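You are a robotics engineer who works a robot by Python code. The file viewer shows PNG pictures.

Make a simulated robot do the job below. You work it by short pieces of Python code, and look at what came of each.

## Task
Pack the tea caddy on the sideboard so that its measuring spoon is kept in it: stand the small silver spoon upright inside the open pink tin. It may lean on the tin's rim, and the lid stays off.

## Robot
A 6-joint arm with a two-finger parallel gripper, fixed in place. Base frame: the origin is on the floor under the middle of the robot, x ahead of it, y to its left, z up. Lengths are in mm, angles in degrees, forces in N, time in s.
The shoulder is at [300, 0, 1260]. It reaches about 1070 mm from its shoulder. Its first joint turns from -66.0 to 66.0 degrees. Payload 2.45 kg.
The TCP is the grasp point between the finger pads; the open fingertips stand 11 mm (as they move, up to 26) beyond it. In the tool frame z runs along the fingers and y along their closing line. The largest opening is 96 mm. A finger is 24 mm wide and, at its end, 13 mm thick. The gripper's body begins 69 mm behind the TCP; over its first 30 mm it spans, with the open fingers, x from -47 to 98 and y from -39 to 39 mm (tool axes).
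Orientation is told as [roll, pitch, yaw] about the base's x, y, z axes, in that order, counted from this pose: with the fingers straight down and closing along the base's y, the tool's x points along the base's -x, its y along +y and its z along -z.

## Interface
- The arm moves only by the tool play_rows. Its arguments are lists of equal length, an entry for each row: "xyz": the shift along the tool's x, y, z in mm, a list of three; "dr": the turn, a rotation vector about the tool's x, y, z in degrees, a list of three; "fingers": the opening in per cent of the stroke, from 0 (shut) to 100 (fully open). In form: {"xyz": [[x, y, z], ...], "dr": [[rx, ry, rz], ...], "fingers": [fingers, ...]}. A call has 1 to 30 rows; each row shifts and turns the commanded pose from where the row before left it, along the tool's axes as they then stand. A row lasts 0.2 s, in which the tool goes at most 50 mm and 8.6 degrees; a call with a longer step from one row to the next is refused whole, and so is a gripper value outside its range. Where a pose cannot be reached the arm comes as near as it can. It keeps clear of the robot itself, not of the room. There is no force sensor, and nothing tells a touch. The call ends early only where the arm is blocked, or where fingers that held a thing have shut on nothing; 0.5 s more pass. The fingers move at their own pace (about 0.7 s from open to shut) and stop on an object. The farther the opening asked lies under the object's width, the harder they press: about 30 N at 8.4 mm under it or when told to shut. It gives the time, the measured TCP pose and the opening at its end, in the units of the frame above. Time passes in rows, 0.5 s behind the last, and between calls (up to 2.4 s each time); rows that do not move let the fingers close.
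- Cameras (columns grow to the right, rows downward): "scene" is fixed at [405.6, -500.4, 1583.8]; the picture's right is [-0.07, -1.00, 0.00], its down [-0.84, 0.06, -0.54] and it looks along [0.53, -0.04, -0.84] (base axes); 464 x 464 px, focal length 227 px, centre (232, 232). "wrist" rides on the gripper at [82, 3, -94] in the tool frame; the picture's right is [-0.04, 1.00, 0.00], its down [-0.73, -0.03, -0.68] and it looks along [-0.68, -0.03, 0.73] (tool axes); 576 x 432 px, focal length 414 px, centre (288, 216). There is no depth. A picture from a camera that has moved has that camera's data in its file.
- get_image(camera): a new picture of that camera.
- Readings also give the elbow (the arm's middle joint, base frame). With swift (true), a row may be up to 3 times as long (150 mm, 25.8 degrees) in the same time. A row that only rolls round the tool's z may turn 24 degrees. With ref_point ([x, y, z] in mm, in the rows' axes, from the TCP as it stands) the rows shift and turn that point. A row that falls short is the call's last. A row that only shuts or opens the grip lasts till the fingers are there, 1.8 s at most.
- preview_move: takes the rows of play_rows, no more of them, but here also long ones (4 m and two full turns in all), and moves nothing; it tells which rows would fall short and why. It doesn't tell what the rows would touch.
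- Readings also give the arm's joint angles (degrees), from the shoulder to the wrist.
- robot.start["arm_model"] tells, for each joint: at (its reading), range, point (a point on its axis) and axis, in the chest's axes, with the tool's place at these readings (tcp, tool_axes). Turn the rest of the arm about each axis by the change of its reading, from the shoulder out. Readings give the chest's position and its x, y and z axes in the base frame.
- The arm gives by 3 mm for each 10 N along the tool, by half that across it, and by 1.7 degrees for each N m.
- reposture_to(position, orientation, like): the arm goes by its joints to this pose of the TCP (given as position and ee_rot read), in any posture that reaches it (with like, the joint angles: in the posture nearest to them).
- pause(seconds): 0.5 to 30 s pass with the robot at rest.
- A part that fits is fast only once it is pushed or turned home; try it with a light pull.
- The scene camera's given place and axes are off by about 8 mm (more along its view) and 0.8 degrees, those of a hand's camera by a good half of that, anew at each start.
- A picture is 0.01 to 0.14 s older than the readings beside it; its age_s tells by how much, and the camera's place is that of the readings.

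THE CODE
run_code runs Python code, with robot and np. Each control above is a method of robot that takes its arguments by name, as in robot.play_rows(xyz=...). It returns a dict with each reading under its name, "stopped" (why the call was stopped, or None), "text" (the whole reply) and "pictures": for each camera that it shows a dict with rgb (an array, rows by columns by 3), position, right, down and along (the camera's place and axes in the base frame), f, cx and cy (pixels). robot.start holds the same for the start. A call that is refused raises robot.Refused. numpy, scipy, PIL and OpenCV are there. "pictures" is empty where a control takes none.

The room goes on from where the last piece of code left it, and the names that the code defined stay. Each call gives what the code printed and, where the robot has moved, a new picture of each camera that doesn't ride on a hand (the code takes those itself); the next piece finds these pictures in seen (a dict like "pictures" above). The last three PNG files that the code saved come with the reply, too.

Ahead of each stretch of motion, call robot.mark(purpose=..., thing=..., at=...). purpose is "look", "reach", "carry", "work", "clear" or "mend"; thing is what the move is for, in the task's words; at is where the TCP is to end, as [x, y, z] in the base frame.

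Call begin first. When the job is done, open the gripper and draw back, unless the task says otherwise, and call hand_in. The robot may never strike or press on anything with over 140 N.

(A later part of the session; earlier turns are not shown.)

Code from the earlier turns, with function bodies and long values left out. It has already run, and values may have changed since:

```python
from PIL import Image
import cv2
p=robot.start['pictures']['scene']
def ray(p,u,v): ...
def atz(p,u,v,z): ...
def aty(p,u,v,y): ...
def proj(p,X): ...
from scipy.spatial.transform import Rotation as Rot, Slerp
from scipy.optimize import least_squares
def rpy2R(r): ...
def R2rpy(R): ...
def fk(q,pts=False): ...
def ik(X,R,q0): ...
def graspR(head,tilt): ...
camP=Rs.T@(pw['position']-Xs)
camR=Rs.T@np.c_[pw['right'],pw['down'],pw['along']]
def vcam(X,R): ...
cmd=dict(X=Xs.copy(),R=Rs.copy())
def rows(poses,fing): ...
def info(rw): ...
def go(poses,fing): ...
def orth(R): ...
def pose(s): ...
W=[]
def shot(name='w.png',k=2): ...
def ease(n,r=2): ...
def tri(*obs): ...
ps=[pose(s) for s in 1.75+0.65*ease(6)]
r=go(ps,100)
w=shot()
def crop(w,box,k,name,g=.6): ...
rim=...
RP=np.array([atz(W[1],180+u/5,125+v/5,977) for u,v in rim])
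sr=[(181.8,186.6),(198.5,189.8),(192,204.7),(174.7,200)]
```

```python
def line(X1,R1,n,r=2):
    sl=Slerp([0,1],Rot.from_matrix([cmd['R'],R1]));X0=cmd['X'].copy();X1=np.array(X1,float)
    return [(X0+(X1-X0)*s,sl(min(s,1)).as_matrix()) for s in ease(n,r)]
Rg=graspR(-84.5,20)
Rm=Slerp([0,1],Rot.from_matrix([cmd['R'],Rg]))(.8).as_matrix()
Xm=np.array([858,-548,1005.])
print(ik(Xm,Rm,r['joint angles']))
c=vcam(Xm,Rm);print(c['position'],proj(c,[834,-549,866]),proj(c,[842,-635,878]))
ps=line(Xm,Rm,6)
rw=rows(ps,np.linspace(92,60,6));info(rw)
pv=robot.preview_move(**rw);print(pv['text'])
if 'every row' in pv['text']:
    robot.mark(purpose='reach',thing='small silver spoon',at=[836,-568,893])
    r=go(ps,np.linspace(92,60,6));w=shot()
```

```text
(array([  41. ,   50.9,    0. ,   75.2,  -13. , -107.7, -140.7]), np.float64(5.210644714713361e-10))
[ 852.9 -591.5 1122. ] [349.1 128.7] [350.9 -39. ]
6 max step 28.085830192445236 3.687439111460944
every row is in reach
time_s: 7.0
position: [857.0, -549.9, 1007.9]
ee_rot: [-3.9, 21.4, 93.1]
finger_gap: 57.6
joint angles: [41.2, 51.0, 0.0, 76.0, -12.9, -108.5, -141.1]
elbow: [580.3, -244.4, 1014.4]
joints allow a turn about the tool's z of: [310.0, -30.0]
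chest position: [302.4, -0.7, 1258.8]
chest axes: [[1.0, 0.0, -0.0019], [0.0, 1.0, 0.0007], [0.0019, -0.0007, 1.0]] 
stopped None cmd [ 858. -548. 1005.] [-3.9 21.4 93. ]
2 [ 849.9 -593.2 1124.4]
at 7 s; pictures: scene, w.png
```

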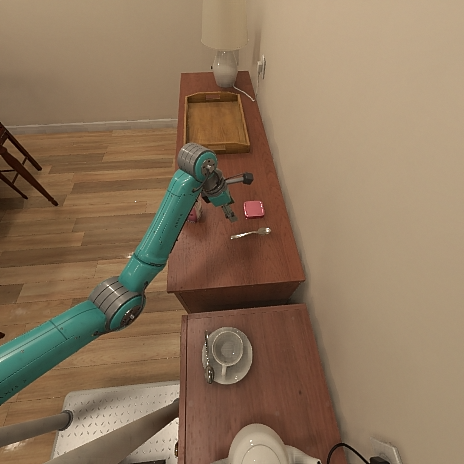

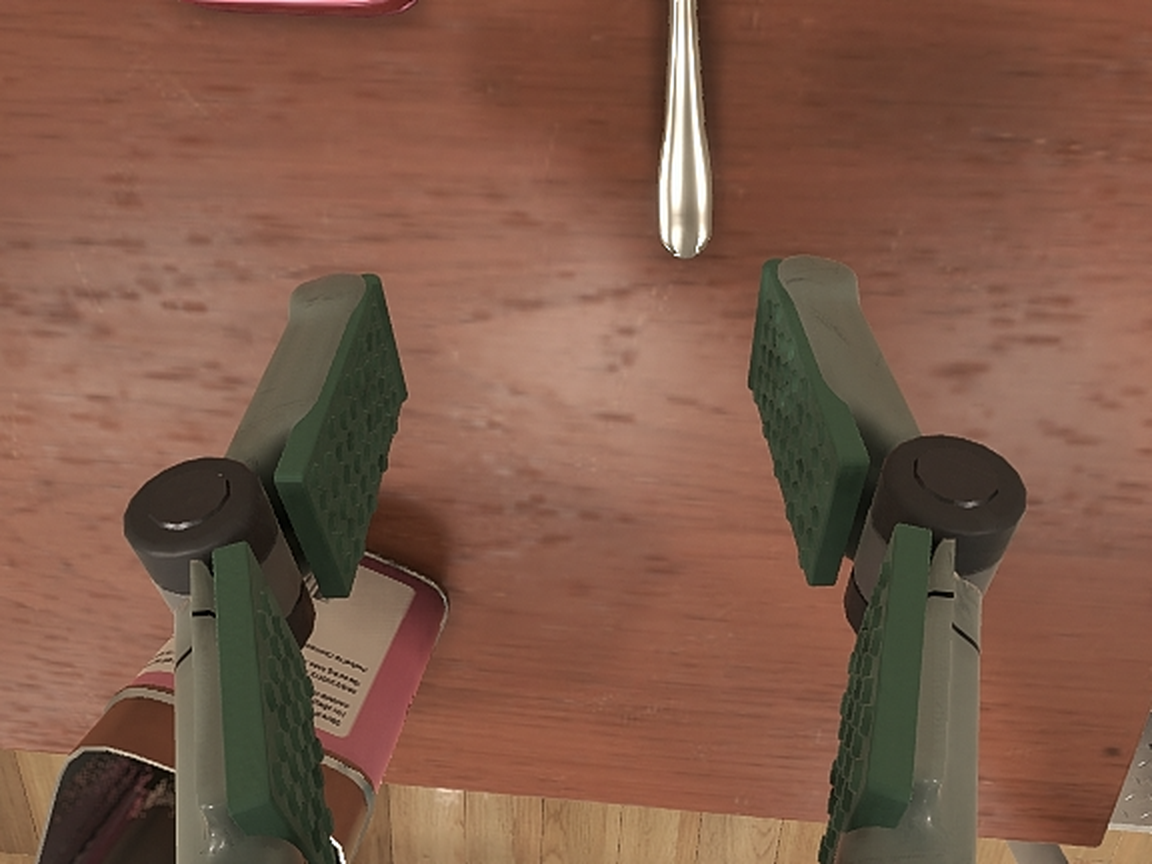

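```python
w=W[2]
for z in (862,866,870):
    print(z,'end',atz(w,342.5,129,z),'L/R',atz(w,329,105,z),atz(w,356.5,105,z),'neck',atz(w,334.5,0,z+9),atz(w,349,0,z+9))
print('label bottom corner',tri((W[1],180+853/5,125+211/5),(W[2],207.5,295)))
print('label top corner',tri((W[1],180+733/5,125+319/5),(W[2],171,369)))
print('tin bottom corner',tri((W[1],180+915/5,125+225/5),(W[2],223.5,297)))
print('rim corner',tri((W[1],180+215/5,125+208/5),(W[2],39,375)))
for z in (850,860,870): print([atz(W[2],u,v,z) for u,v in [(0,374),(200,392.5),(400,410),(551,422.5)]])
# fingertips in tool frame
tc=vcam(np.zeros(3),np.eye(3))
print('tips',[aty(tc,u,v,-28.8) for u,v in [(189,138),(204,197)]],[aty(tc,u,v,28.8) for u,v in [(381.5,131),(374.5,192)]])
print('tips open',[aty(tc,u,v,-48.1) for u,v in [(115,163.5),(139,224)]],[aty(tc,u,v,48.1) for u,v in [(458.5,151),(440.5,215)]])
# plane sweep
def ortho(c,z,xr,yr,s=.5):
    xs=np.arange(*xr,s);ys=np.arange(*yr,s);G=np.stack(np.meshgrid(xs,ys),-1).reshape(-1,2)
    uv=proj(c,np.c_[G,np.full(len(G),z)]).reshape(len(ys),len(xs),2).astype('float32')-.5
    return cv2.remap(c['rgb'],uv[...,0],uv[...,1],cv2.INTER_CUBIC)
def hp(a):
    a=a.astype('float32').mean(2);a=cv2.GaussianBlur(a,(0,0),1.5)-cv2.GaussianBlur(a,(0,0),8);return a
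def sweep(c1,c2,xr,yr,zs):
    for z in zs:
        a=hp(ortho(c1,z,xr,yr));b=hp(ortho(c2,z,xr,yr));m=cv2.matchTemplate(a,b[14:-14,14:-14],cv2.TM_CCOEFF_NORMED)
        i=np.unravel_index(m.argmax(),m.shape);print(z,round(float(m[14,14]),2),round(float(m.max()),2),(i[1]-14)*.5,(i[0]-14)*.5)
sweep(W[1],W[2],(860,960),(-585,-530),range(850,878,3))
crop(W[2],(290,0,400,140),7,'a.png',1)
```

```text
862 end [ 834.3 -549.2  862. ] L/R [ 843.8 -563.4  862. ] [ 827.1 -564.2  862. ] neck [ 845.3 -619.9  871. ] [ 837.4 -620.2  871. ]
866 end [ 834.5 -549.9  866. ] L/R [ 843.9 -563.8  866. ] [ 827.4 -564.6  866. ] neck [ 845.3 -619.5  875. ] [ 837.6 -619.7  875. ]
870 end [ 834.8 -550.6  870. ] L/R [ 844.  -564.3  870. ] [ 827.8 -565.1  870. ] neck [ 845.4 -619.1  879. ] [ 837.8 -619.3  879. ]
label bottom corner (array([ 918.2, -430.5,  878. ]), array([1.5, 1.5]))
label top corner (array([ 918.3, -430.6,  951.8]), array([2.1, 2.1]))
tin bottom corner (array([ 908.4, -428.1,  875.2]), array([0.6, 0.6]))
rim corner (array([ 970.9, -446.7,  979.9]), array([2., 2.]))
[array([1121.6, -311.5,  850. ]), array([ 937.7, -311.2,  850. ]), array([ 763.9, -312. ,  850. ]), array([ 639.1, -313.4,  850. ])]
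[array([1111.7, -321.8,  860. ]), array([ 934.5, -321.5,  860. ]), array([ 767. , -322.3,  860. ]), array([ 646.8, -323.6,  860. ])]
[array([1101.8, -332.1,  870. ]), array([ 931.3, -331.8,  870. ]), array([ 770.1, -332.5,  870. ]), array([ 654.5, -333.8,  870. ])]
tips [array([ 22.2, -28.8,   4.6]), array([ -0. , -28.8,   5.8])] [array([ 9.6, 28.8, 25.5]), array([-15.2,  28.8,  23.9])]
tips open [array([ 19.6, -48.1,  -2.5]), array([ -3.1, -48.1,  -2.5])] [array([12.5, 48.1,  8.3]), array([-12.8,  48.1,   8.1])]
850 -0.03 0.13 -4.5 -6.5
853 -0.01 0.14 -4.0 -5.5
856 0.03 0.15 -4.0 -4.5
859 0.06 0.16 -4.0 -3.5
862 0.08 0.16 -3.5 -2.5
865 0.12 0.15 -4.5 -1.0
868 0.15 0.15 -4.0 0.0
871 0.13 0.15 3.5 0.5
874 0.08 0.14 4.5 1.5
877 -0.0 0.14 5.0 2.5
at 7 s; pictures: a.png
```

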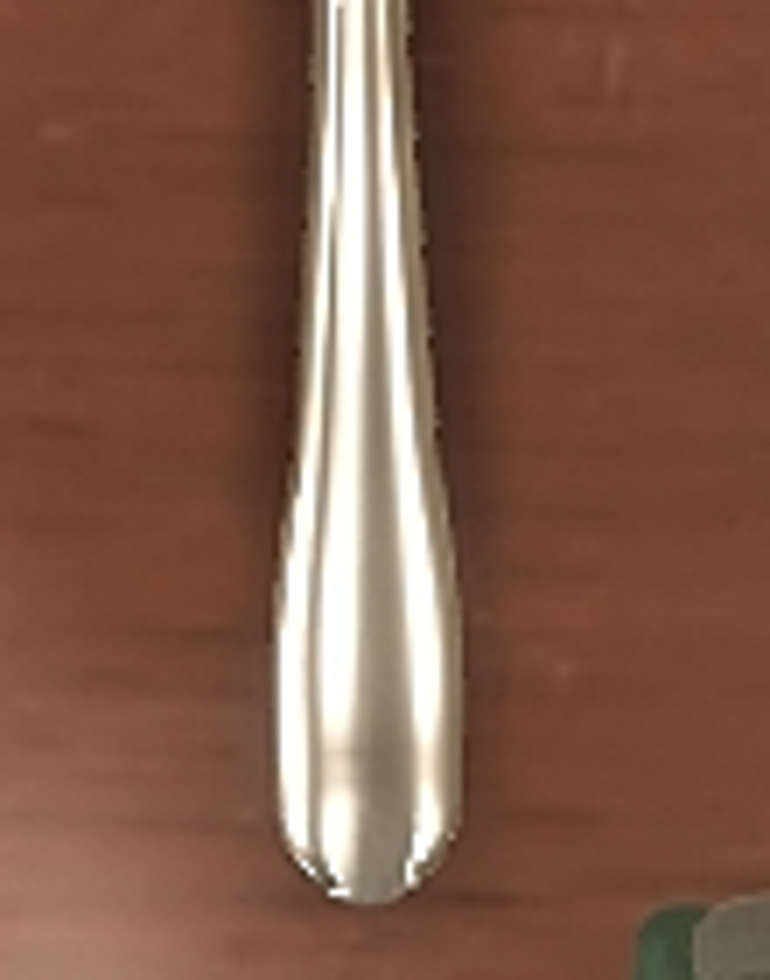

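```python
def tile(items,k=8,h=20,cols=4,name='a.png',g=.7):
    n=len(items);T=Image.new('RGB',(cols*2*h*k,((n+cols-1)//cols)*2*h*k))
    for i,(c,u,v) in enumerate(items):
        u0,v0=int(u)-h,int(v)-h
        a=np.array(Image.fromarray((255*(c['rgb']/255.)**g).astype('uint8')).crop((u0,v0,u0+2*h,v0+2*h)).resize((2*h*k,2*h*k),Image.BICUBIC))
        cv2.circle(a,(int((u-u0)*k),int((v-v0)*k)),3,(0,255,255),-1);cv2.putText(a,f'{u:.1f},{v:.1f}',(4,18),0,.6,(255,255,0),1)
        T.paste(Image.fromarray(a),((i%cols)*2*h*k,(i//cols)*2*h*k))
    T.save(name)
F1=[(115,163.5),(139,224),(458.5,151),(440.5,215),(49,285),(88.5,341),(528,274),(494,331.5)]
F2=[(189,138),(204,197),(381.5,131),(374.5,192),(151,240),(174,298),(419.5,233),(404.5,292)]
tile([(W[1],*a) for a in F1]+[(W[2],*a) for a in F2])
```

```text
at 7 s; pictures: a.png
```

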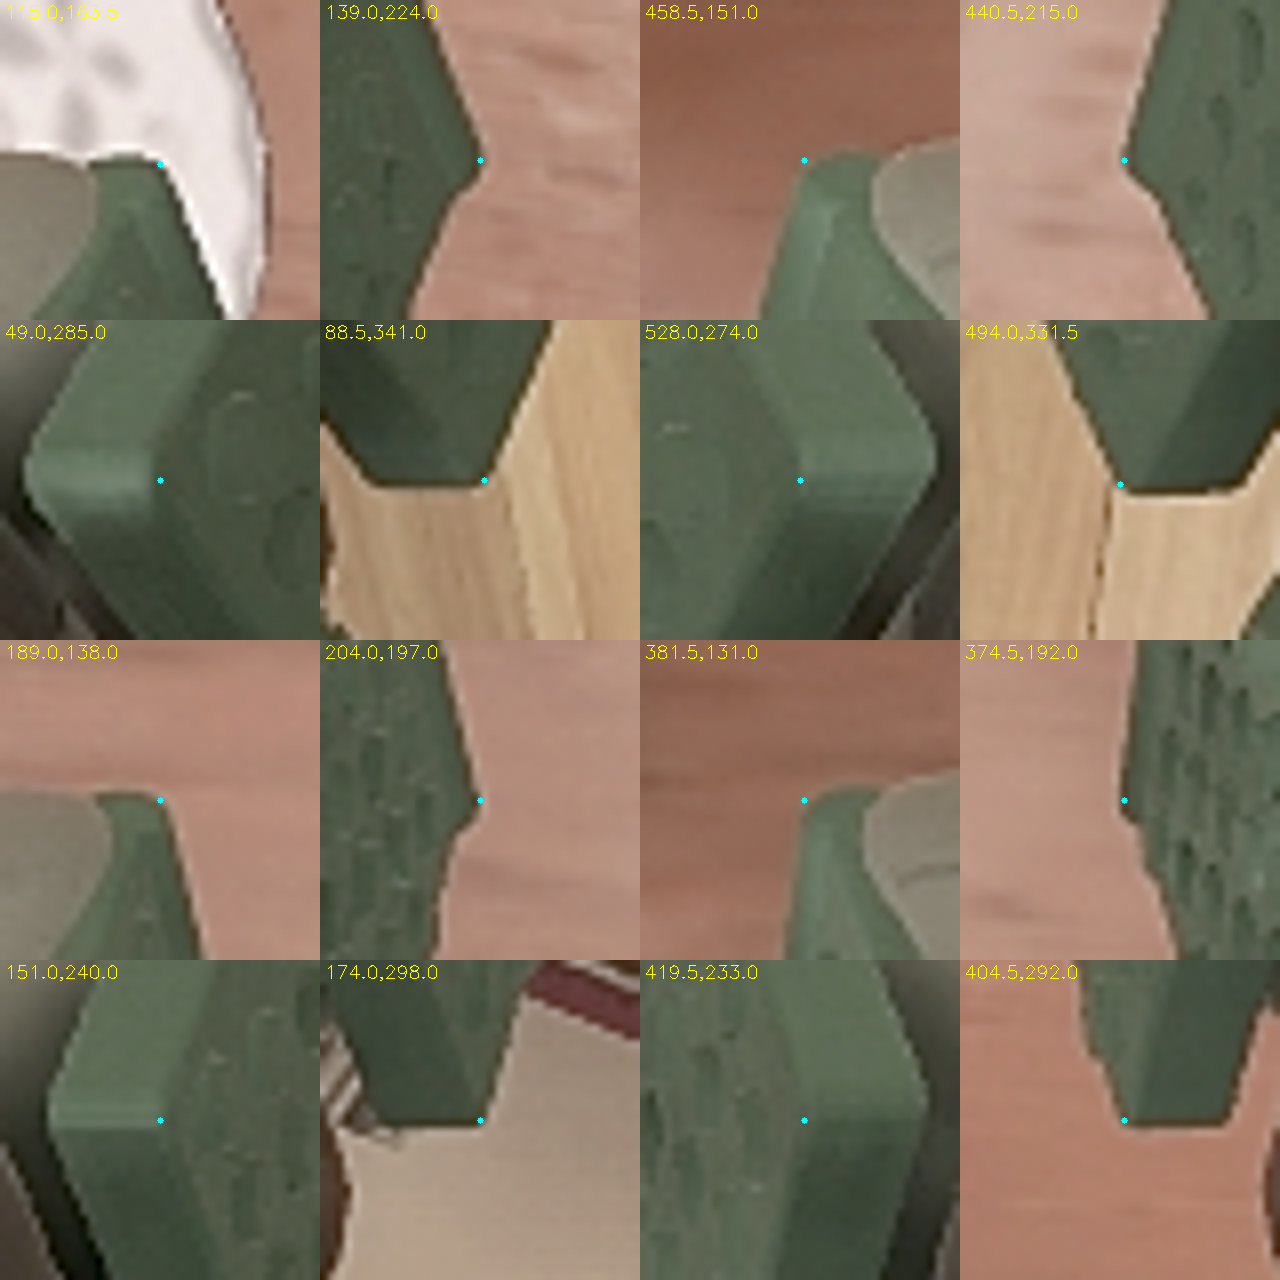

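```python
def toolpose(c):
    R=np.c_[c['right'],c['down'],c['along']]@camR.T;return c['position']-R@camP,R
def fix(c,v):
    X,R=toolpose(c);A=R@Rot.from_rotvec(np.radians(v[3:6])).as_matrix()@camR
    d=dict(c);d.update(position=X+R@(camP+v[:3]),right=A[:,0],down=A[:,1],along=A[:,2]);return d
FS=[(96.2,F1),(57.6,F2)]
OBS={'coaster':[(0,196,45.5),(1,90,156.5)],'tray':[(0,141,125),(1,13.5,204)],'v1':[(0,452.5,85.7),(1,286,309)],'v2':[(0,323.5,48),(1,193.6,251)],
'lb':[(1,350.6,167.2),(2,207.5,295)],'lt':[(1,326.6,188.8),(2,171,369)],'rc':[(1,223,166.6),(2,39,375)]}
EDGE=[(0,0,189),(0,288,139),(0,575,87),(1,0,238.5),(1,135,255),(1,477,302),(2,0,374),(2,200,392.5),(2,400,410),(2,551,422.5)]
def calib():
    def res(v):
        o=list(v[:3]/3)+list(v[3:6]/.3);a,b,L,e1,e2=v[6:11];o+=[e1/.7,e2/1,(a-11.5)/.7,(b-11.5)/.7,(v[14]-10.3)/.8]
        c=fix(tc,v)
        for i,(g,F) in enumerate(FS):
            z=v[14+i];h=g/2+e1;k=g/2+e2
            M=[(a,-h,z),(-a,-h,z),(a,h,z),(-a,h,z),(b,-k,z-L),(-b,-k,z-L),(b,k,z-L),(-b,k,z-L)]
            o+=list((proj(c,M)-np.array(F)).ravel()/1.2)
        C=[fix(x,v) for x in W]
        for n,ob in OBS.items():
            X,_=tri(*[(C[i],u,vv) for i,u,vv in ob])
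            for i,u,vv in ob:o+=list((proj(C[i],X)-[u,vv])/.8)
        for i,u,vv in EDGE:
            X=atz(C[i],u,vv,v[11]);o.append((X[1]-v[12]-v[13]*(X[0]-900)/1000)/1.5)
        return np.array(o)
    s=least_squares(res,np.r_[np.zeros(6),11.5,11.5,38,0,0,866,-327,0,10,[20]*(len(FS)-1)])
    np.set_printoptions(precision=2);print(s.x,'\nsd',np.sqrt(np.diag(np.linalg.inv(s.jac.T@s.jac))),'rms',np.sqrt(np.mean(s.fun**2)));np.set_printoptions(precision=1)
    C=[fix(x,s.x) for x in W]
    for n,ob in OBS.items():print(n,tri(*[(C[i],u,vv) for i,u,vv in ob]))
    return s.x,C
cv,C=calib()
w=C[2];z=cv[11]+3
print('end',atz(w,342.5,129,z),'L/R',atz(w,329.5,105,z),atz(w,356,105,z),'neck',atz(w,341.7,0,z+9))
```

```text
[  -4.25    2.6     5.92   -0.1     0.79    0.1    12.     11.08   43.46
    0.83    1.94  852.1  -327.67   -9.17   11.24   23.75] 
sd [0.54 0.37 0.95 0.13 0.2  0.14 0.17 0.16 0.4  0.27 0.27 2.13 1.5  2.62
 0.73 0.8 ] rms 1.1502017289418218
coaster (array([1187.4, -431.8,  848. ]), array([0.4, 0.4]))
tray (array([1302.3, -376.5,  855. ]), array([0.1, 0.1]))
v1 (array([ 938.6, -360.3,  962.4]), array([1.8, 1.8]))
v2 (array([ 995.9, -393.5,  967.6]), array([0.1, 0.1]))
lb (array([ 917.1, -433.4,  869.9]), array([0.5, 0.5]))
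lt (array([ 917.3, -432.5,  943.4]), array([1., 1.]))
rc (array([ 969.5, -448.5,  972. ]), array([0.8, 0.8]))
end [ 832.2 -551.3  855.1] L/R [ 841.4 -565.4  855.1] [ 825.3 -566.1  855.1] neck [ 839.  -621.8  864.1]
at 7 s; pictures: none, as the robot has not moved
```

```python
Rg=graspR(-84.5,15)
ps=line([835.5,-562,930],Rg,5)
f=np.linspace(56,40,5)
rw=rows(ps,f);info(rw)
pv=robot.preview_move(**rw);print(pv['text'])
if 'every row' in pv['text']:
    robot.mark(purpose='reach',thing='small silver spoon',at=[834,-566,888])
    r=go(ps,f);w=shot()
```

```text
5 max step 23.395297933514744 2.2009642076870213
every row is in reach
time_s: 8.4
position: [835.5, -561.4, 930.3]
ee_rot: [-0.2, 14.8, 95.5]
finger_gap: 38.4
joint angles: [43.8, 48.7, 0.0, 69.5, -9.8, -106.3, -143.1]
elbow: [561.2, -251.3, 996.1]
joints allow a turn about the tool's z of: [310.0, -30.0]
chest position: [302.4, -0.7, 1258.8]
chest axes: [[1.0, 0.0001, -0.0019], [-0.0001, 1.0, 0.0008], [0.0019, -0.0008, 1.0]] 
stopped None cmd [ 835.5 -562.   930. ] [-0.  15.  95.5]
3 [ 834.4 -618.  1041.3]
at 8 s; pictures: scene, w.png
```

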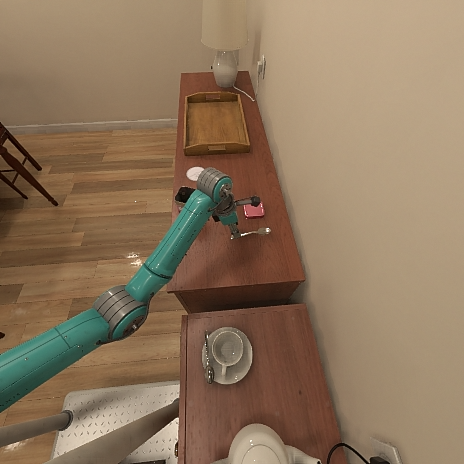

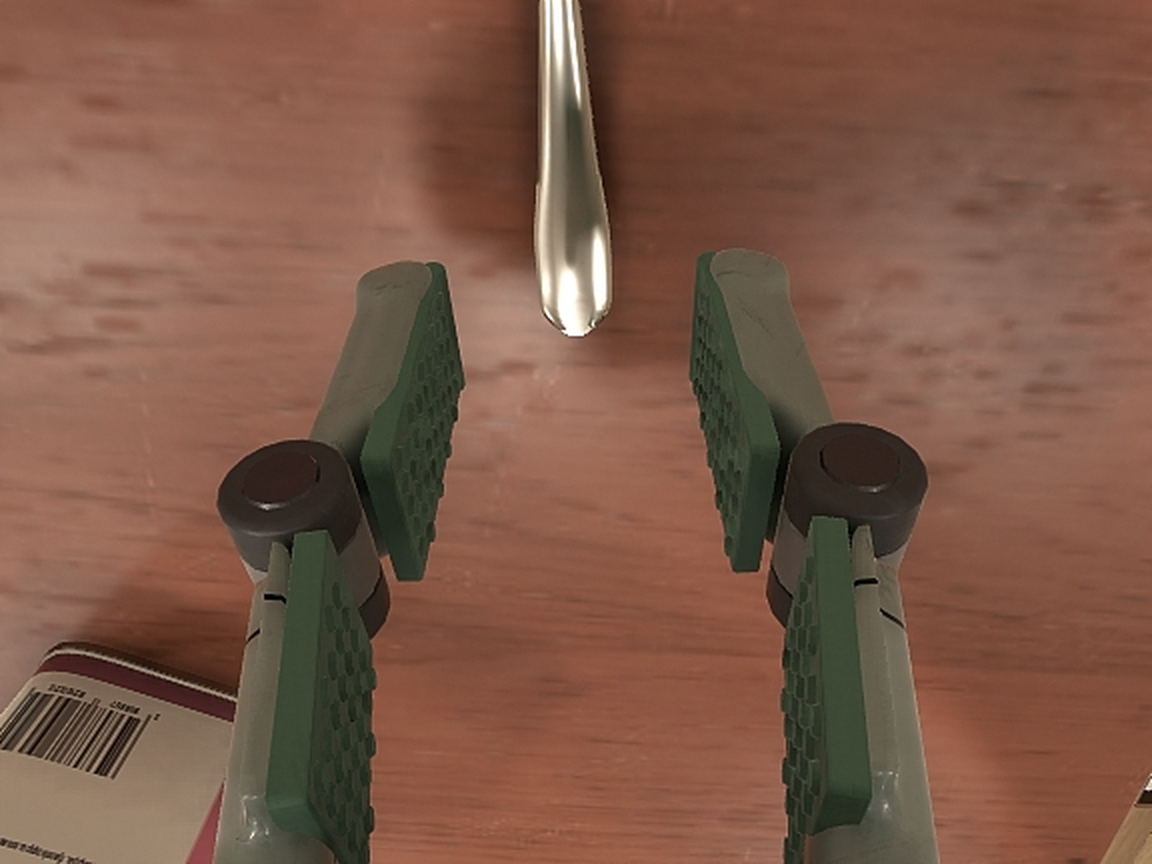

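```python
C=[fix(x,cv) for x in W]
for nm,CC in (('raw',W),('fixed',C)):
    print(nm,'end',tri((CC[2],342.5,129),(CC[3],288.5,168)))
    print('patch +x');sweep(CC[2],CC[3],(885,945),(-605,-550),range(850,876,3))
    print('patch -x');sweep(CC[2],CC[3],(715,775),(-615,-555),range(850,876,3))
def show(a): 
    a=hp(a);return np.clip(128+a*14,0,255).astype('uint8')
Image.fromarray(np.vstack([np.hstack([show(ortho(C[i],860,(690,990),(-640,-400))) for i in (2,3)]),np.hstack([show(ortho(C[1],860,(690,990),(-640,-400))),ortho(C[3],860,(690,990),(-640,-400))[...,1]])])).save('a.png')
F3=[(221.5,132.5),(233,192),(348.5,127.5),(345,188.5),(194,233),(211.5,289.5),(376,228),(366.5,285.5)]
tile([(W[3],*a) for a in F3],name='b.png')
```

```text
raw end (array([ 833.4, -549.6,  865.4]), array([1.1, 1.1]))
patch +x
850 0.09 0.7 -1.0 -2.0
853 0.26 0.7 -0.5 -1.5
856 0.43 0.7 0.0 -1.5
859 0.59 0.7 0.5 -1.0
862 0.68 0.69 1.0 -0.5
865 0.64 0.66 1.0 0.5
868 0.5 0.61 2.0 0.5
871 0.32 0.58 2.5 1.0
874 0.13 0.58 3.0 1.5
patch -x
850 0.14 0.69 3.5 -2.0
853 0.29 0.7 3.0 -1.5
856 0.42 0.71 2.5 -1.0
859 0.51 0.67 2.5 -0.5
862 0.52 0.58 2.0 0.0
865 0.45 0.51 1.5 0.5
868 0.35 0.43 1.0 1.0
871 0.24 0.38 0.5 1.5
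874 0.12 0.35 -7.0 -7.0
fixed end (array([ 831.3, -552.4,  864.6]), array([1.6, 1.6]))
patch +x
850 -0.09 0.7 0.5 -3.0
853 0.02 0.68 1.0 -2.5
856 0.14 0.64 1.5 -2.0
859 0.27 0.61 2.0 -1.5
862 0.41 0.59 2.5 -1.0
865 0.49 0.57 3.0 -0.5
868 0.46 0.52 3.5 0.0
871 0.31 0.42 4.0 1.0
874 0.18 0.34 4.5 1.5
patch -x
850 0.04 0.69 3.0 -2.5
853 0.17 0.7 2.5 -2.0
856 0.3 0.68 2.5 -1.5
859 0.4 0.59 2.0 -1.0
862 0.43 0.51 1.5 -0.5
865 0.41 0.43 1.0 0.0
868 0.36 0.37 0.5 0.5
871 0.25 0.33 0.5 1.0
874 0.15 0.31 -7.0 -7.0
at 8 s; pictures: a.png, b.png
```

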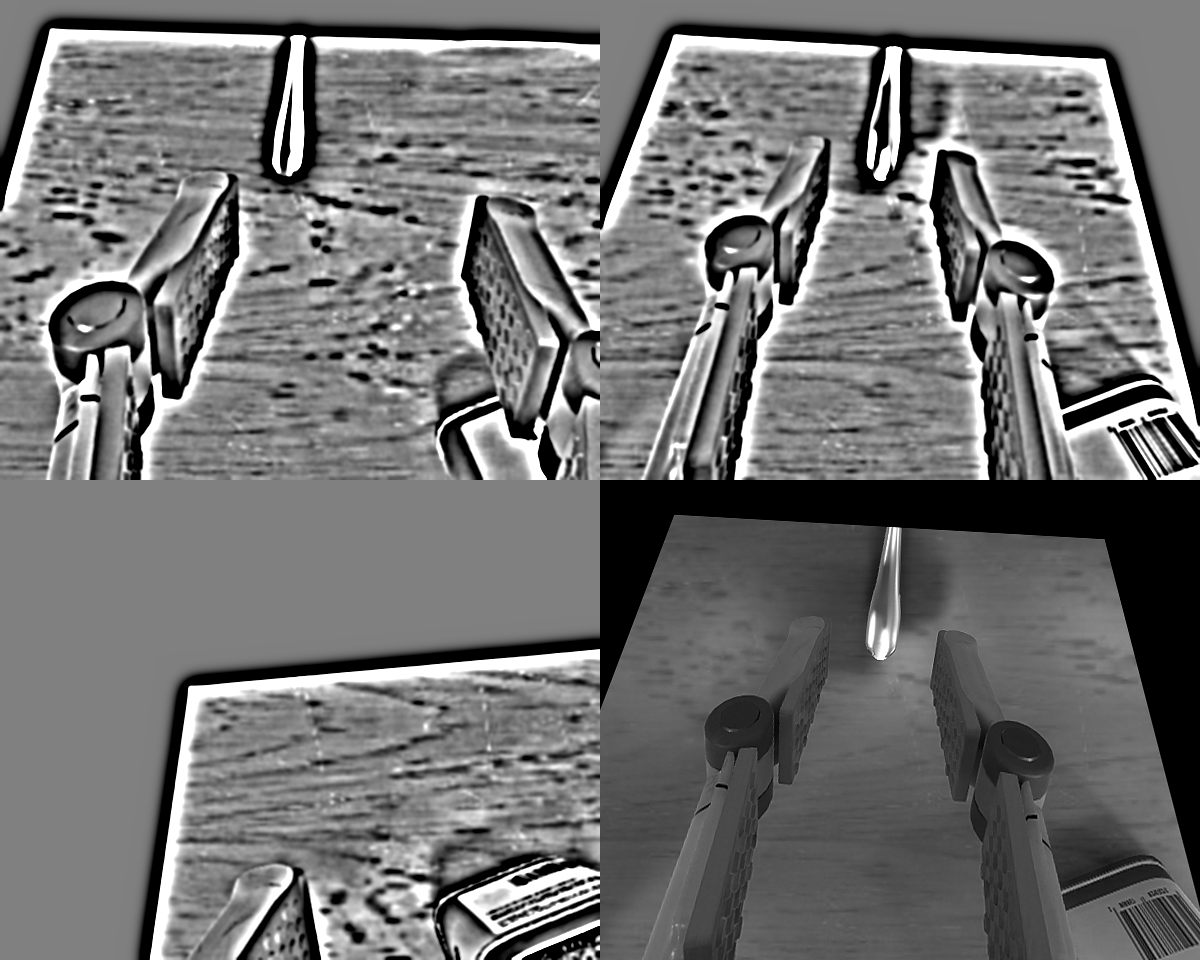

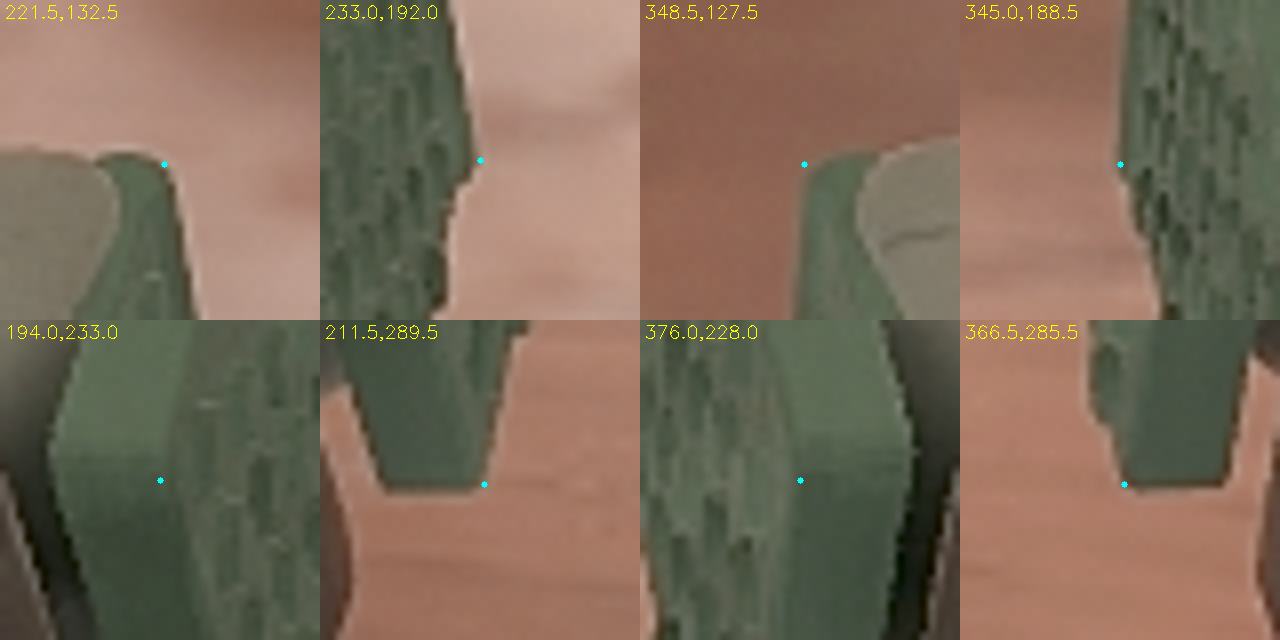

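```python
F3=[(221.5,132.5),(232.7,192),(348.7,127.5),(345,188.5),(195,230.5),(211.5,289.5),(375.5,225.5),(366.5,285.5)]
F2[4]=(151,238.7);F2[6]=(420,231.3);F1[4]=(48,284.5);F1[6]=(528.7,273)
FS=[(96.2,F1),(57.6,F2),(38.4,F3)]
def woodmask(c):
    a=cv2.GaussianBlur(c['rgb'],(0,0),1).astype(float);r_,g,b=a[...,0],a[...,1],a[...,2]
    m=(r_>1.22*g)&(g>1.05*b)&(r_>95);m[:2]=m[-2:]=0;m[:,:2]=m[:,-2:]=0
    return (m*255).astype('uint8')
def matches(i,j,z=858,xr=(660,1260),yr=(-660,-340),h=36,s=20,thr=.55):
    ci,cj=fix(W[i],cv),fix(W[j],cv)
    def prep(c):
        m=ortho(dict(c,rgb=woodmask(c)),z,xr,yr)>200;a=ortho(c,z,xr,yr).astype('float32').mean(2);mf=m.astype('float32')
        return (cv2.GaussianBlur(a,(0,0),1.5)-cv2.GaussianBlur(a*mf,(0,0),6)/(cv2.GaussianBlur(mf,(0,0),6)+1e-6))*mf,cv2.erode(m.astype('uint8'),np.ones((9,9)))
    a,ma=prep(ci);b,mb=prep(cj);out=[]
    for y in range(h+s,a.shape[0]-h-s,30):
        for x in range(h+s,a.shape[1]-h-s,30):
            if not(ma[y-h:y+h,x-h:x+h].all() and mb[y-h:y+h,x-h:x+h].all()):continue
            m=cv2.matchTemplate(b[y-h-s:y+h+s,x-h-s:x+h+s],a[y-h:y+h,x-h:x+h],cv2.TM_CCOEFF_NORMED)
            k=np.unravel_index(m.argmax(),m.shape)
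            if m.max()<thr or min(k)==0 or max(k)==2*s:continue
            sub=lambda l,c,r_:.5*(l-r_)/(l-2*c+r_)
            dy=k[0]-s+sub(*m[k[0]-1:k[0]+2,k[1]]);dx=k[1]-s+sub(*m[k[0],k[1]-1:k[1]+2])
            X=np.array([xr[0]+x*.5,yr[0]+y*.5,z]);out.append((i,j,proj(ci,X),proj(cj,X+[dx*.5,dy*.5,0])))
    return out
MM=[]
for i,j in [(0,1),(1,2),(1,3),(2,3)]:
    m=matches(i,j);print(i,j,len(m));MM+=m
def fix2(c,v,d):
    c=fix(c,v);Rr=Rot.from_rotvec(np.radians(d[3:])).as_matrix()
    return dict(c,position=c['position']+d[:3],right=Rr@c['right'],down=Rr@c['down'],along=Rr@c['along'])
def atzv(c,uv,z):
    uv=np.array(uv);d=c['along']+np.outer((uv[:,0]-c['cx'])/c['f'],c['right'])+np.outer((uv[:,1]-c['cy'])/c['f'],c['down'])
    return c['position']+d*((z-c['position'][2])/d[:,2])[:,None]
OBS['end']=[(2,342.5,129),(3,288.5,168)]
def calib2(nv,usef=True):
    nf=len(FS);G={}
    for i,j,a,b in MM:G.setdefault((i,j),[]).append(np.r_[a,b])
    G={k:np.array(v) for k,v in G.items()}
    def cams(v): return [fix2(W[i],v,v[14+nf+6*i:20+nf+6*i]) for i in range(nv)]
    def res(v):
        o=list(v[:3]/3)+list(v[3:6]/.3);a,b,L,e1,e2=v[6:11];o+=[e1/.7,e2/1,(a-11.5)/.7,(b-11.5)/.7,(v[14]-10.5)/.6,(v[16]-25.3)/.8,(L-42)/10,(v[15]-22)/5]
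        D=v[14+nf:].reshape(-1,6);o+=list((D/[.6,.6,.6,.15,.15,.15]).ravel())
        c=fix(tc,v)
        if usef:
          for i,(g,F) in enumerate(FS):
            z=v[14+i];h=g/2+e1;k=g/2+e2
            M=[(a,-h,z),(-a,-h,z),(a,h,z),(-a,h,z),(b,-k,z-L),(-b,-k,z-L),(b,k,z-L),(-b,k,z-L)]
            o+=list((proj(c,M)-np.array(F)).ravel()/1.5)
        C=cams(v);rob=lambda e:e/(1+(e/2)**2)**.25
        for n,ob in OBS.items():
            X,_=tri(*[(C[i],u,vv) for i,u,vv in ob])
            for i,u,vv in ob:o+=list(rob((proj(C[i],X)-[u,vv])/.8))
        for i,u,vv in EDGE:
            X=atz(C[i],u,vv,v[11]);o.append((X[1]-v[12]-v[13]*(X[0]-900)/1000)/1.5)
        for (i,j),g in G.items():
            o+=list(rob(((atzv(C[i],g[:,:2],v[11])-atzv(C[j],g[:,2:],v[11]))[:,:2]/[.8,.4]).ravel()))
        return np.array(o)
    s=least_squares(res,np.r_[np.zeros(6),11.5,11.5,38,0,0,860,-327,0,10,[20]*(nf-1),np.zeros(6*nv)])
    np.set_printoptions(precision=2);print(s.x[:14+nf],'\nsd',np.sqrt(np.diag(np.linalg.inv(s.jac.T@s.jac)))[:14+nf],'rms',np.sqrt(np.mean(s.fun**2)));print(s.x[14+nf:].reshape(-1,6));np.set_printoptions(precision=1)
    C=cams(s.x)
    for n,ob in OBS.items():print(n,*tri(*[(C[i],u,vv) for i,u,vv in ob]))
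    return s.x,C
cv2_,C=calib2(4)
```

```text
0 1 5
1 2 11
1 3 11
2 3 36
[  -3.09    2.25    6.35   -0.2    -0.03   -0.02   12.05   11.46   42.79
    0.63    2.12  858.12 -326.73   -2.55   10.2    22.69   25.19] 
sd [0.5  0.37 0.81 0.12 0.15 0.15 0.18 0.17 0.38 0.23 0.23 1.53 1.42 2.95
 0.48 0.53 0.51] rms 0.5363487876196686
[[-0.56 -0.08  0.04 -0.08  0.06  0.01]
 [ 0.45  0.02  0.33  0.11  0.03 -0.15]
 [-0.5   0.18 -0.22  0.01  0.1   0.09]
 [ 0.61 -0.12 -0.15  0.01 -0.12 -0.03]]
coaster [1186.3 -427.2  849. ] [0.5 0.5]
tray [1303.6 -371.   854.2] [0.1 0.1]
v1 [ 936.7 -360.1  968.2] [1.6 1.6]
v2 [ 993.9 -392.1  971.1] [0.2 0.2]
lb [ 916.4 -429.5  869.7] [0.2 0.2]
lt [ 916.7 -429.8  944.1] [0.5 0.5]
rc [ 969.3 -446.2  972.4] [0.5 0.5]
end [ 830.8 -549.7  861.8] [0.3 0.3]
at 8 s; pictures: none, as the robot has not moved
```

```python
def edges(c,v,u0,u1):
    a=c['rgb'][max(v-1,0):v+2,u0:u1].astype(float).mean(0);q=(a[:,1]+3)/(a[:,0]+3);t=.78
    k=np.where(q>t)[0];l,r_=k[0],k[-1]
    return u0+.5+l-(q[l]-t)/(q[l]-q[l-1]),u0+.5+r_+(q[r_]-t)/(q[r_]-q[r_+1])
for i,vs,u in ((3,range(160,0,-15),(255,320)),(2,range(122,0,-15),(320,368))):
  for v in vs:
    l,r_=edges(W[i],v,*u);X=atz(C[i],(l+r_)/2,v+.5,862);z=861+(-550-X[1])*.15
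    A,B=atz(C[i],l,v+.5,z),atz(C[i],r_,v+.5,z);print(i,v,(A+B)/2,round(np.linalg.norm(A-B),1))
# scene camera correction
SP=[((196.5,173.7),atz(C[1],90,156.5,859)),((185.3,156),atz(C[1],13.5,204,858)),((230.7,237.7),np.array([830.8,-549.7,861.8])),((167.2,292),atz(C[2],551,422.5,858)),
    (tuple(np.mean(sr,0)),None)]
RP=np.array([atz(C[1],180+u/5,125+v/5,971) for u,v in rim]);rect=cv2.minAreaRect(RP[:,:2].astype('float32'));print(rect)
SP[-1]=(tuple(proj(p,[954.2,-380,977])),np.array([*rect[0],971]))
def sfix(d,c=None):
    c=c or p;Rr=Rot.from_rotvec(np.radians(d[3:])).as_matrix()
    return dict(c,position=c['position']+d[:3],right=Rr@c['right'],down=Rr@c['down'],along=Rr@c['along'])
s=least_squares(lambda d:np.r_[d[:3]/7,d[3:]/.7,np.concatenate([(proj(sfix(d),X)-uv)/.4 for uv,X in SP])],np.zeros(6));sd=s.x;print(sd,s.fun[6:]*.4)
S=sfix(sd)
n=np.array([np.sin(np.radians(84.5)),np.cos(np.radians(84.5)),0]);E=np.array([830.8,-549.7,861.8])
for u,v in [(150,724),(220,712),(290,695),(360,672),(430,650),(490,635),(550,628),(600,627),(700,615),(780,608),(835,600)]:
    o,d=ray(S,222+u/17,195+v/17);X=o+d*((E-o)@n)/(d@n);print(X,round(np.linalg.norm((X-E)[:2]),1))
```

```text
3 160 [ 835.4 -552.7  861.4] 19.7
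3 145 [ 834.5 -560.   862.5] 21.7
3 130 [ 832.2 -567.   863.5] 15.9
3 115 [ 832.9 -573.6  864.4] 15.4
3 100 [ 833.5 -579.8  865.4] 13.8
3 85 [ 834.  -585.8  866.3] 11.6
3 70 [ 834.7 -591.6  867.1] 10.2
3 55 [ 835.3 -597.1  868. ] 9.6
3 40 [ 835.9 -602.4  868.8] 8.8
3 25 [ 836.6 -607.4  869.5] 8.0
3 10 [ 837.  -612.3  870.3] 7.4
2 122 [ 831.5 -553.6  861.5] 12.8
2 107 [ 832.4 -562.6  862.9] 15.9
2 92 [ 833.2 -571.2  864.2] 15.7
2 77 [ 833.9 -579.6  865.4] 13.9
2 62 [ 834.9 -587.7  866.6] 10.8
2 47 [ 835.7 -595.5  867.8] 9.9
2 32 [ 836.3 -603.   869. ] 8.7
2 17 [ 837.2 -610.3  870.1] 7.5
2 2 [ 838.  -617.4  871.2] 6.9
((951.918701171875, -403.3301086425781), (74.17350769042969, 72.37635040283203), 67.4501724243164)
[-0.4 -4.6 -0.1 -0.8  0.4 -1.1] [ 0.6 -0.2 -0.4  0.2  0.  -0.2 -0.2  0.  -0.   0.2]
[ 830.8 -550.2  861.1] 0.5
[ 832.3 -565.6  861.6] 16.0
[ 833.8 -581.   864.2] 31.5
[ 835.3 -596.3  869.4] 46.8
[ 836.7 -611.5  874.1] 62.1
[ 838.  -624.6  876.6] 75.2
[ 839.3 -638.   875.6] 88.7
[ 840.4 -649.4  872.8] 100.2
[ 842.6 -672.1  871.3] 122.9
[ 844.4 -690.5  869. ] 141.5
[ 845.6 -703.   868.8] 154.1
at 8 s; pictures: none, as the robot has not moved
```

```python
ps=line([832,-569,886.5],Rg,5)
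robot.mark(purpose='reach',thing='small silver spoon',at=[832,-569,886.5])
r=go(ps,[36,32,32,32,32]);w=shot()
cv=cv2_
m=matches(3,4,h=30)+matches(2,4,h=30);print(len(m));MM+=m
cv3,C=calib2(5)
X,R=toolpose(W[4]);d=cv3[-6:];print('corner z',(X+d[:3]+R@[-12,0,26])[2]-cv3[11])
```

```text
time_s: 9.7
position: [830.0, -569.3, 888.2]
ee_rot: [-0.2, 14.6, 95.7]
finger_gap: 30.2
joint angles: [44.5, 46.9, 0.0, 66.5, -9.5, -101.6, -142.9]
elbow: [553.1, -246.6, 987.9]
joints allow a turn about the tool's z of: [310.0, -30.0]
chest position: [302.3, -0.7, 1258.8]
chest axes: [[1.0, 0.0, -0.0018], [0.0, 1.0, 0.0007], [0.0018, -0.0007, 1.0]] 
stopped None cmd [ 832.  -569.   886.5] [-0.  15.  95.5]
4 [ 831.  -625.2  999.7]
25
[  -3.03    2.3     6.32   -0.18   -0.05    0.     12.05   11.47   42.79
    0.64    2.14  858.8  -326.83   -2.7    10.18   22.67   25.18] 
sd [0.49 0.35 0.79 0.12 0.13 0.15 0.18 0.17 0.37 0.23 0.23 1.25 1.26 2.88
 0.47 0.53 0.51] rms 0.5182416997188897
[[-0.58 -0.11  0.03 -0.09  0.07  0.  ]
 [ 0.42  0.02  0.35  0.12  0.04 -0.15]
 [-0.53  0.31 -0.28  0.05  0.1   0.09]
 [ 0.59  0.18 -0.08  0.05 -0.12 -0.03]
 [ 0.1  -0.41 -0.03 -0.07 -0.03 -0.01]]
coaster [1185.7 -427.2  849.7] [0.5 0.5]
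tray [1302.6 -371.1  855. ] [0.1 0.1]
v1 [ 936.6 -360.2  968.6] [1.6 1.6]
v2 [ 993.7 -392.1  971.5] [0.2 0.2]
lb [ 916.2 -429.5  870.4] [0.1 0.1]
lt [ 916.6 -429.8  944.5] [0.5 0.5]
rc [ 969.1 -446.2  972.8] [0.5 0.5]
end [ 830.8 -549.4  862.3] [0.3 0.3]
corner z 1.0379022613037705
at 10 s; pictures: scene, w.png
```

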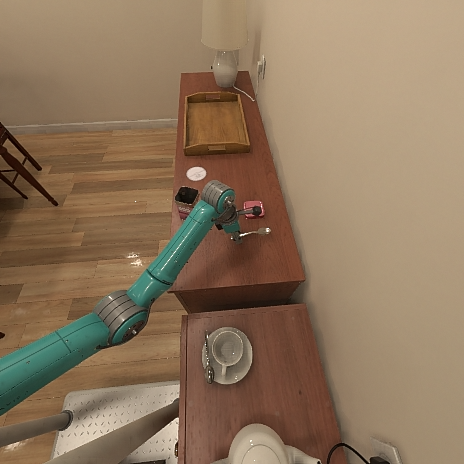

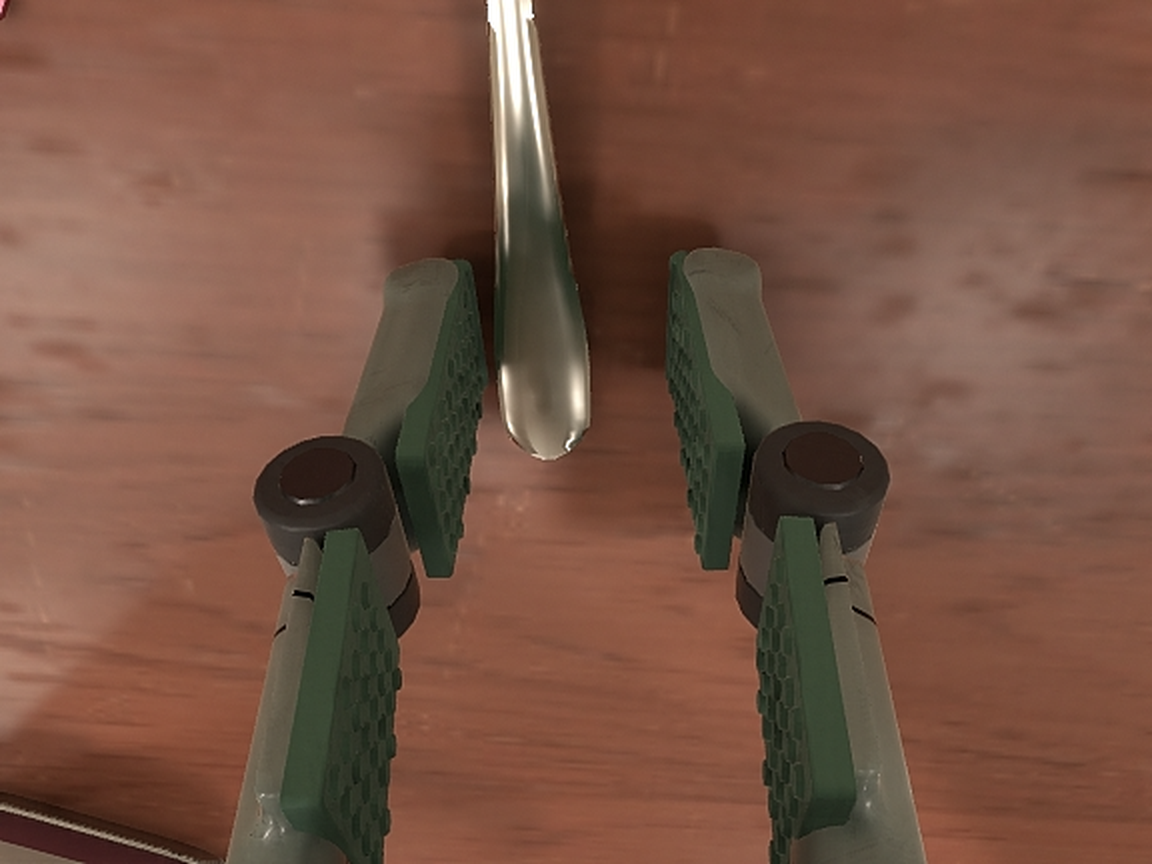

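```python
c=C[4]
print('end pred',proj(c,[830.8,-549.4,862.3]),'obs',atz(c,274,229.5,862.3))
print('tips',[atz(c,u,v,z) for u,v,z in [(243.5,191,860),(333.5,187,860),(235,131.5,866),(335,127,866)]])
print('spoon',atz(c,272,190,863),atz(c,265.5,130,866),atz(c,255,5,874))
print('model tips',proj(fix(tc,cv3),[(-12,-15.7,25.7),(-12,15.7,25.7),(12,-15.7,25.7),(12,15.7,25.7)]))
for i,j,a,b in MM[-25:]:print(i,j,atz(C[i],*a,858.8)[:2],(atz(C[j],*b,858.8)-atz(C[i],*a,858.8))[:2],end=' | ')
Image.fromarray(np.vstack([np.hstack([show(ortho(C[i],859,(730,930),(-640,-440))) for i in (2,3,4)]),np.hstack([ortho(C[i],862,(730,930),(-640,-440))[...,1] for i in (2,3,4)])])).save('a.png')
Image.fromarray(seen['scene']['rgb']).crop((210,195,290,255)).resize((1120,840),Image.BICUBIC).save('b.png')
```

```text
end pred [273.7 229.7] obs [ 830.7 -549.5  862.3]
tips [array([ 842.2, -563.1,  860. ]), array([ 810.7, -566.6,  860. ]), array([ 844.4, -586.2,  866. ]), array([ 813.3, -589.6,  866. ])]
spoon [ 832.1 -565.5  863. ] [ 834.8 -587.3  866. ] [ 838.2 -622.1  874. ]
model tips [[243.6 190.4]
 [333.  187.5]
 [235.  130.9]
 [335.7 127.3]]
3 4 [ 761.4 -589.8] [-0.1 -0.2] | 3 4 [ 880.8 -589.8] [-0.3  0.1] | 3 4 [ 895.8 -589.8] [-0.4  0.2] | 3 4 [ 761.4 -574.9] [-0.1 -0.2] | 3 4 [ 895.8 -574.9] [-0.5  0.1] | 3 4 [ 910.8 -544.9] [ 0.6 -0. ] | 3 4 [ 821.1 -515.1] [0.1 0. ] | 3 4 [ 821.1 -500.1] [-0.2  0.1] | 3 4 [ 821.1 -485.2] [-0.1  0. ] | 3 4 [ 836.1 -485.2] [ 0.1 -0. ] | 3 4 [ 806.2 -470.2] [-0.1  0. ] | 3 4 [ 821.2 -470.2] [-0.1  0. ] | 3 4 [ 836.1 -470.2] [-0. -0.] | 3 4 [ 806.2 -455.3] [-0.  -0.1] | 3 4 [ 821.2 -455.2] [ 0.1 -0.1] | 3 4 [ 836.1 -455.2] [ 0.1 -0.1] | 2 4 [ 879.  -589.4] [ 0.2 -0.1] | 2 4 [ 893.9 -589.4] [-0.4  0.1] | 2 4 [ 893.9 -574.5] [ 0.3 -0.1] | 2 4 [ 744.3 -529.8] [1.4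 0.5] | 2 4 [ 834.  -484.8] [ 0.9 -0.1] | 2 4 [ 819.  -469.9] [-0.6  0.1] | 2 4 [ 834.  -469.8] [-0.4  0.1] | 2 4 [ 819.  -454.9] [-0.  0.] | 2 4 [ 833.9 -454.9] [-0.  0.] |
at 10 s; pictures: a.png, b.png
```

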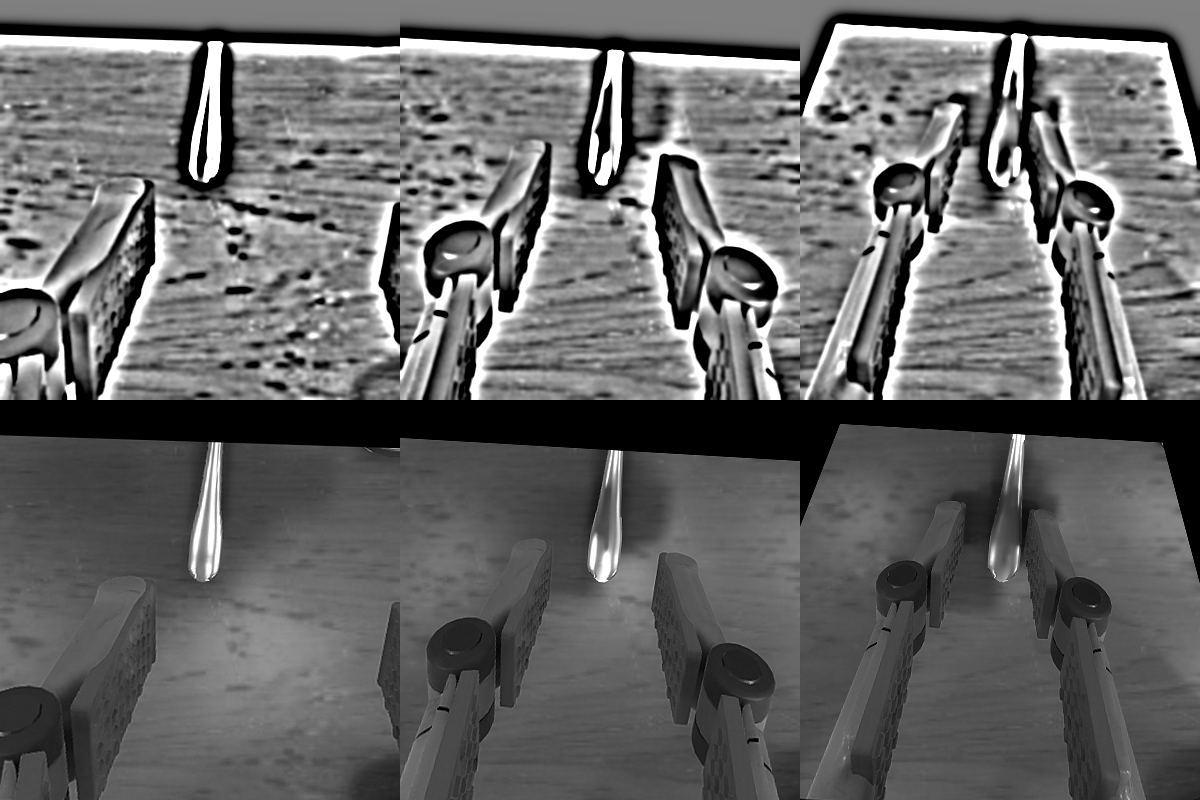

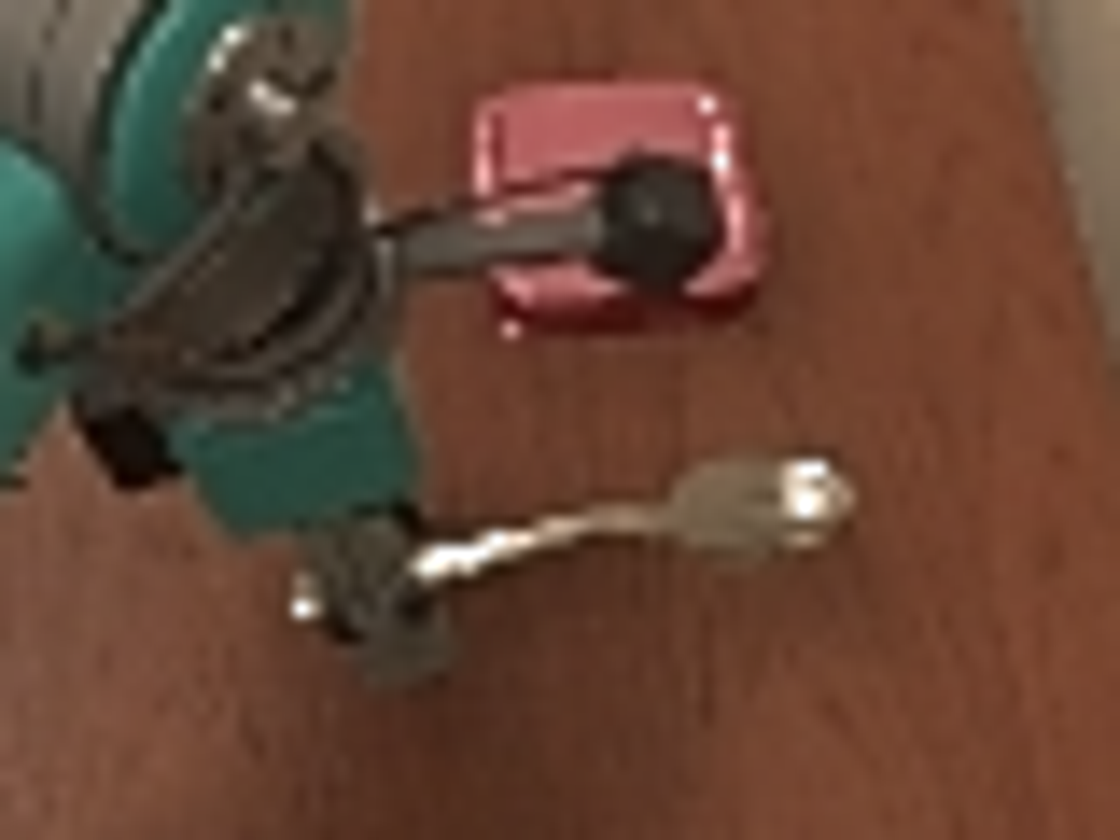

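```python
Rg=graspR(-84.3,15)
X1=np.array([836.5,-568.6,886.2]);X2=np.array([836.8,-568.6,884.8])
robot.mark(purpose='reach',thing='small silver spoon',at=X2.tolist())
r=go([(X1,Rg),(X2,Rg),(X2,Rg)],[32,26,0]);w=shot()
```

```text
time_s: 11.0
position: [835.3, -569.4, 887.6]
ee_rot: [0.0, 15.1, 95.5]
finger_gap: 15.9
joint angles: [44.1, 47.3, 0.0, 65.7, -9.8, -101.1, -142.6]
elbow: [554.3, -246.9, 987.6]
joints allow a turn about the tool's z of: [310.0, -30.0]
chest position: [302.2, -0.5, 1258.8]
chest axes: [[1.0, 0.0001, -0.0018], [-0.0001, 1.0, 0.0006], [0.0018, -0.0006, 1.0]] 
stopped None cmd [ 836.8 -568.6  884.8] [ 0.  15.  95.7]
5 [ 836.9 -623.9 1000.6]
at 11 s; pictures: scene, w.png
```

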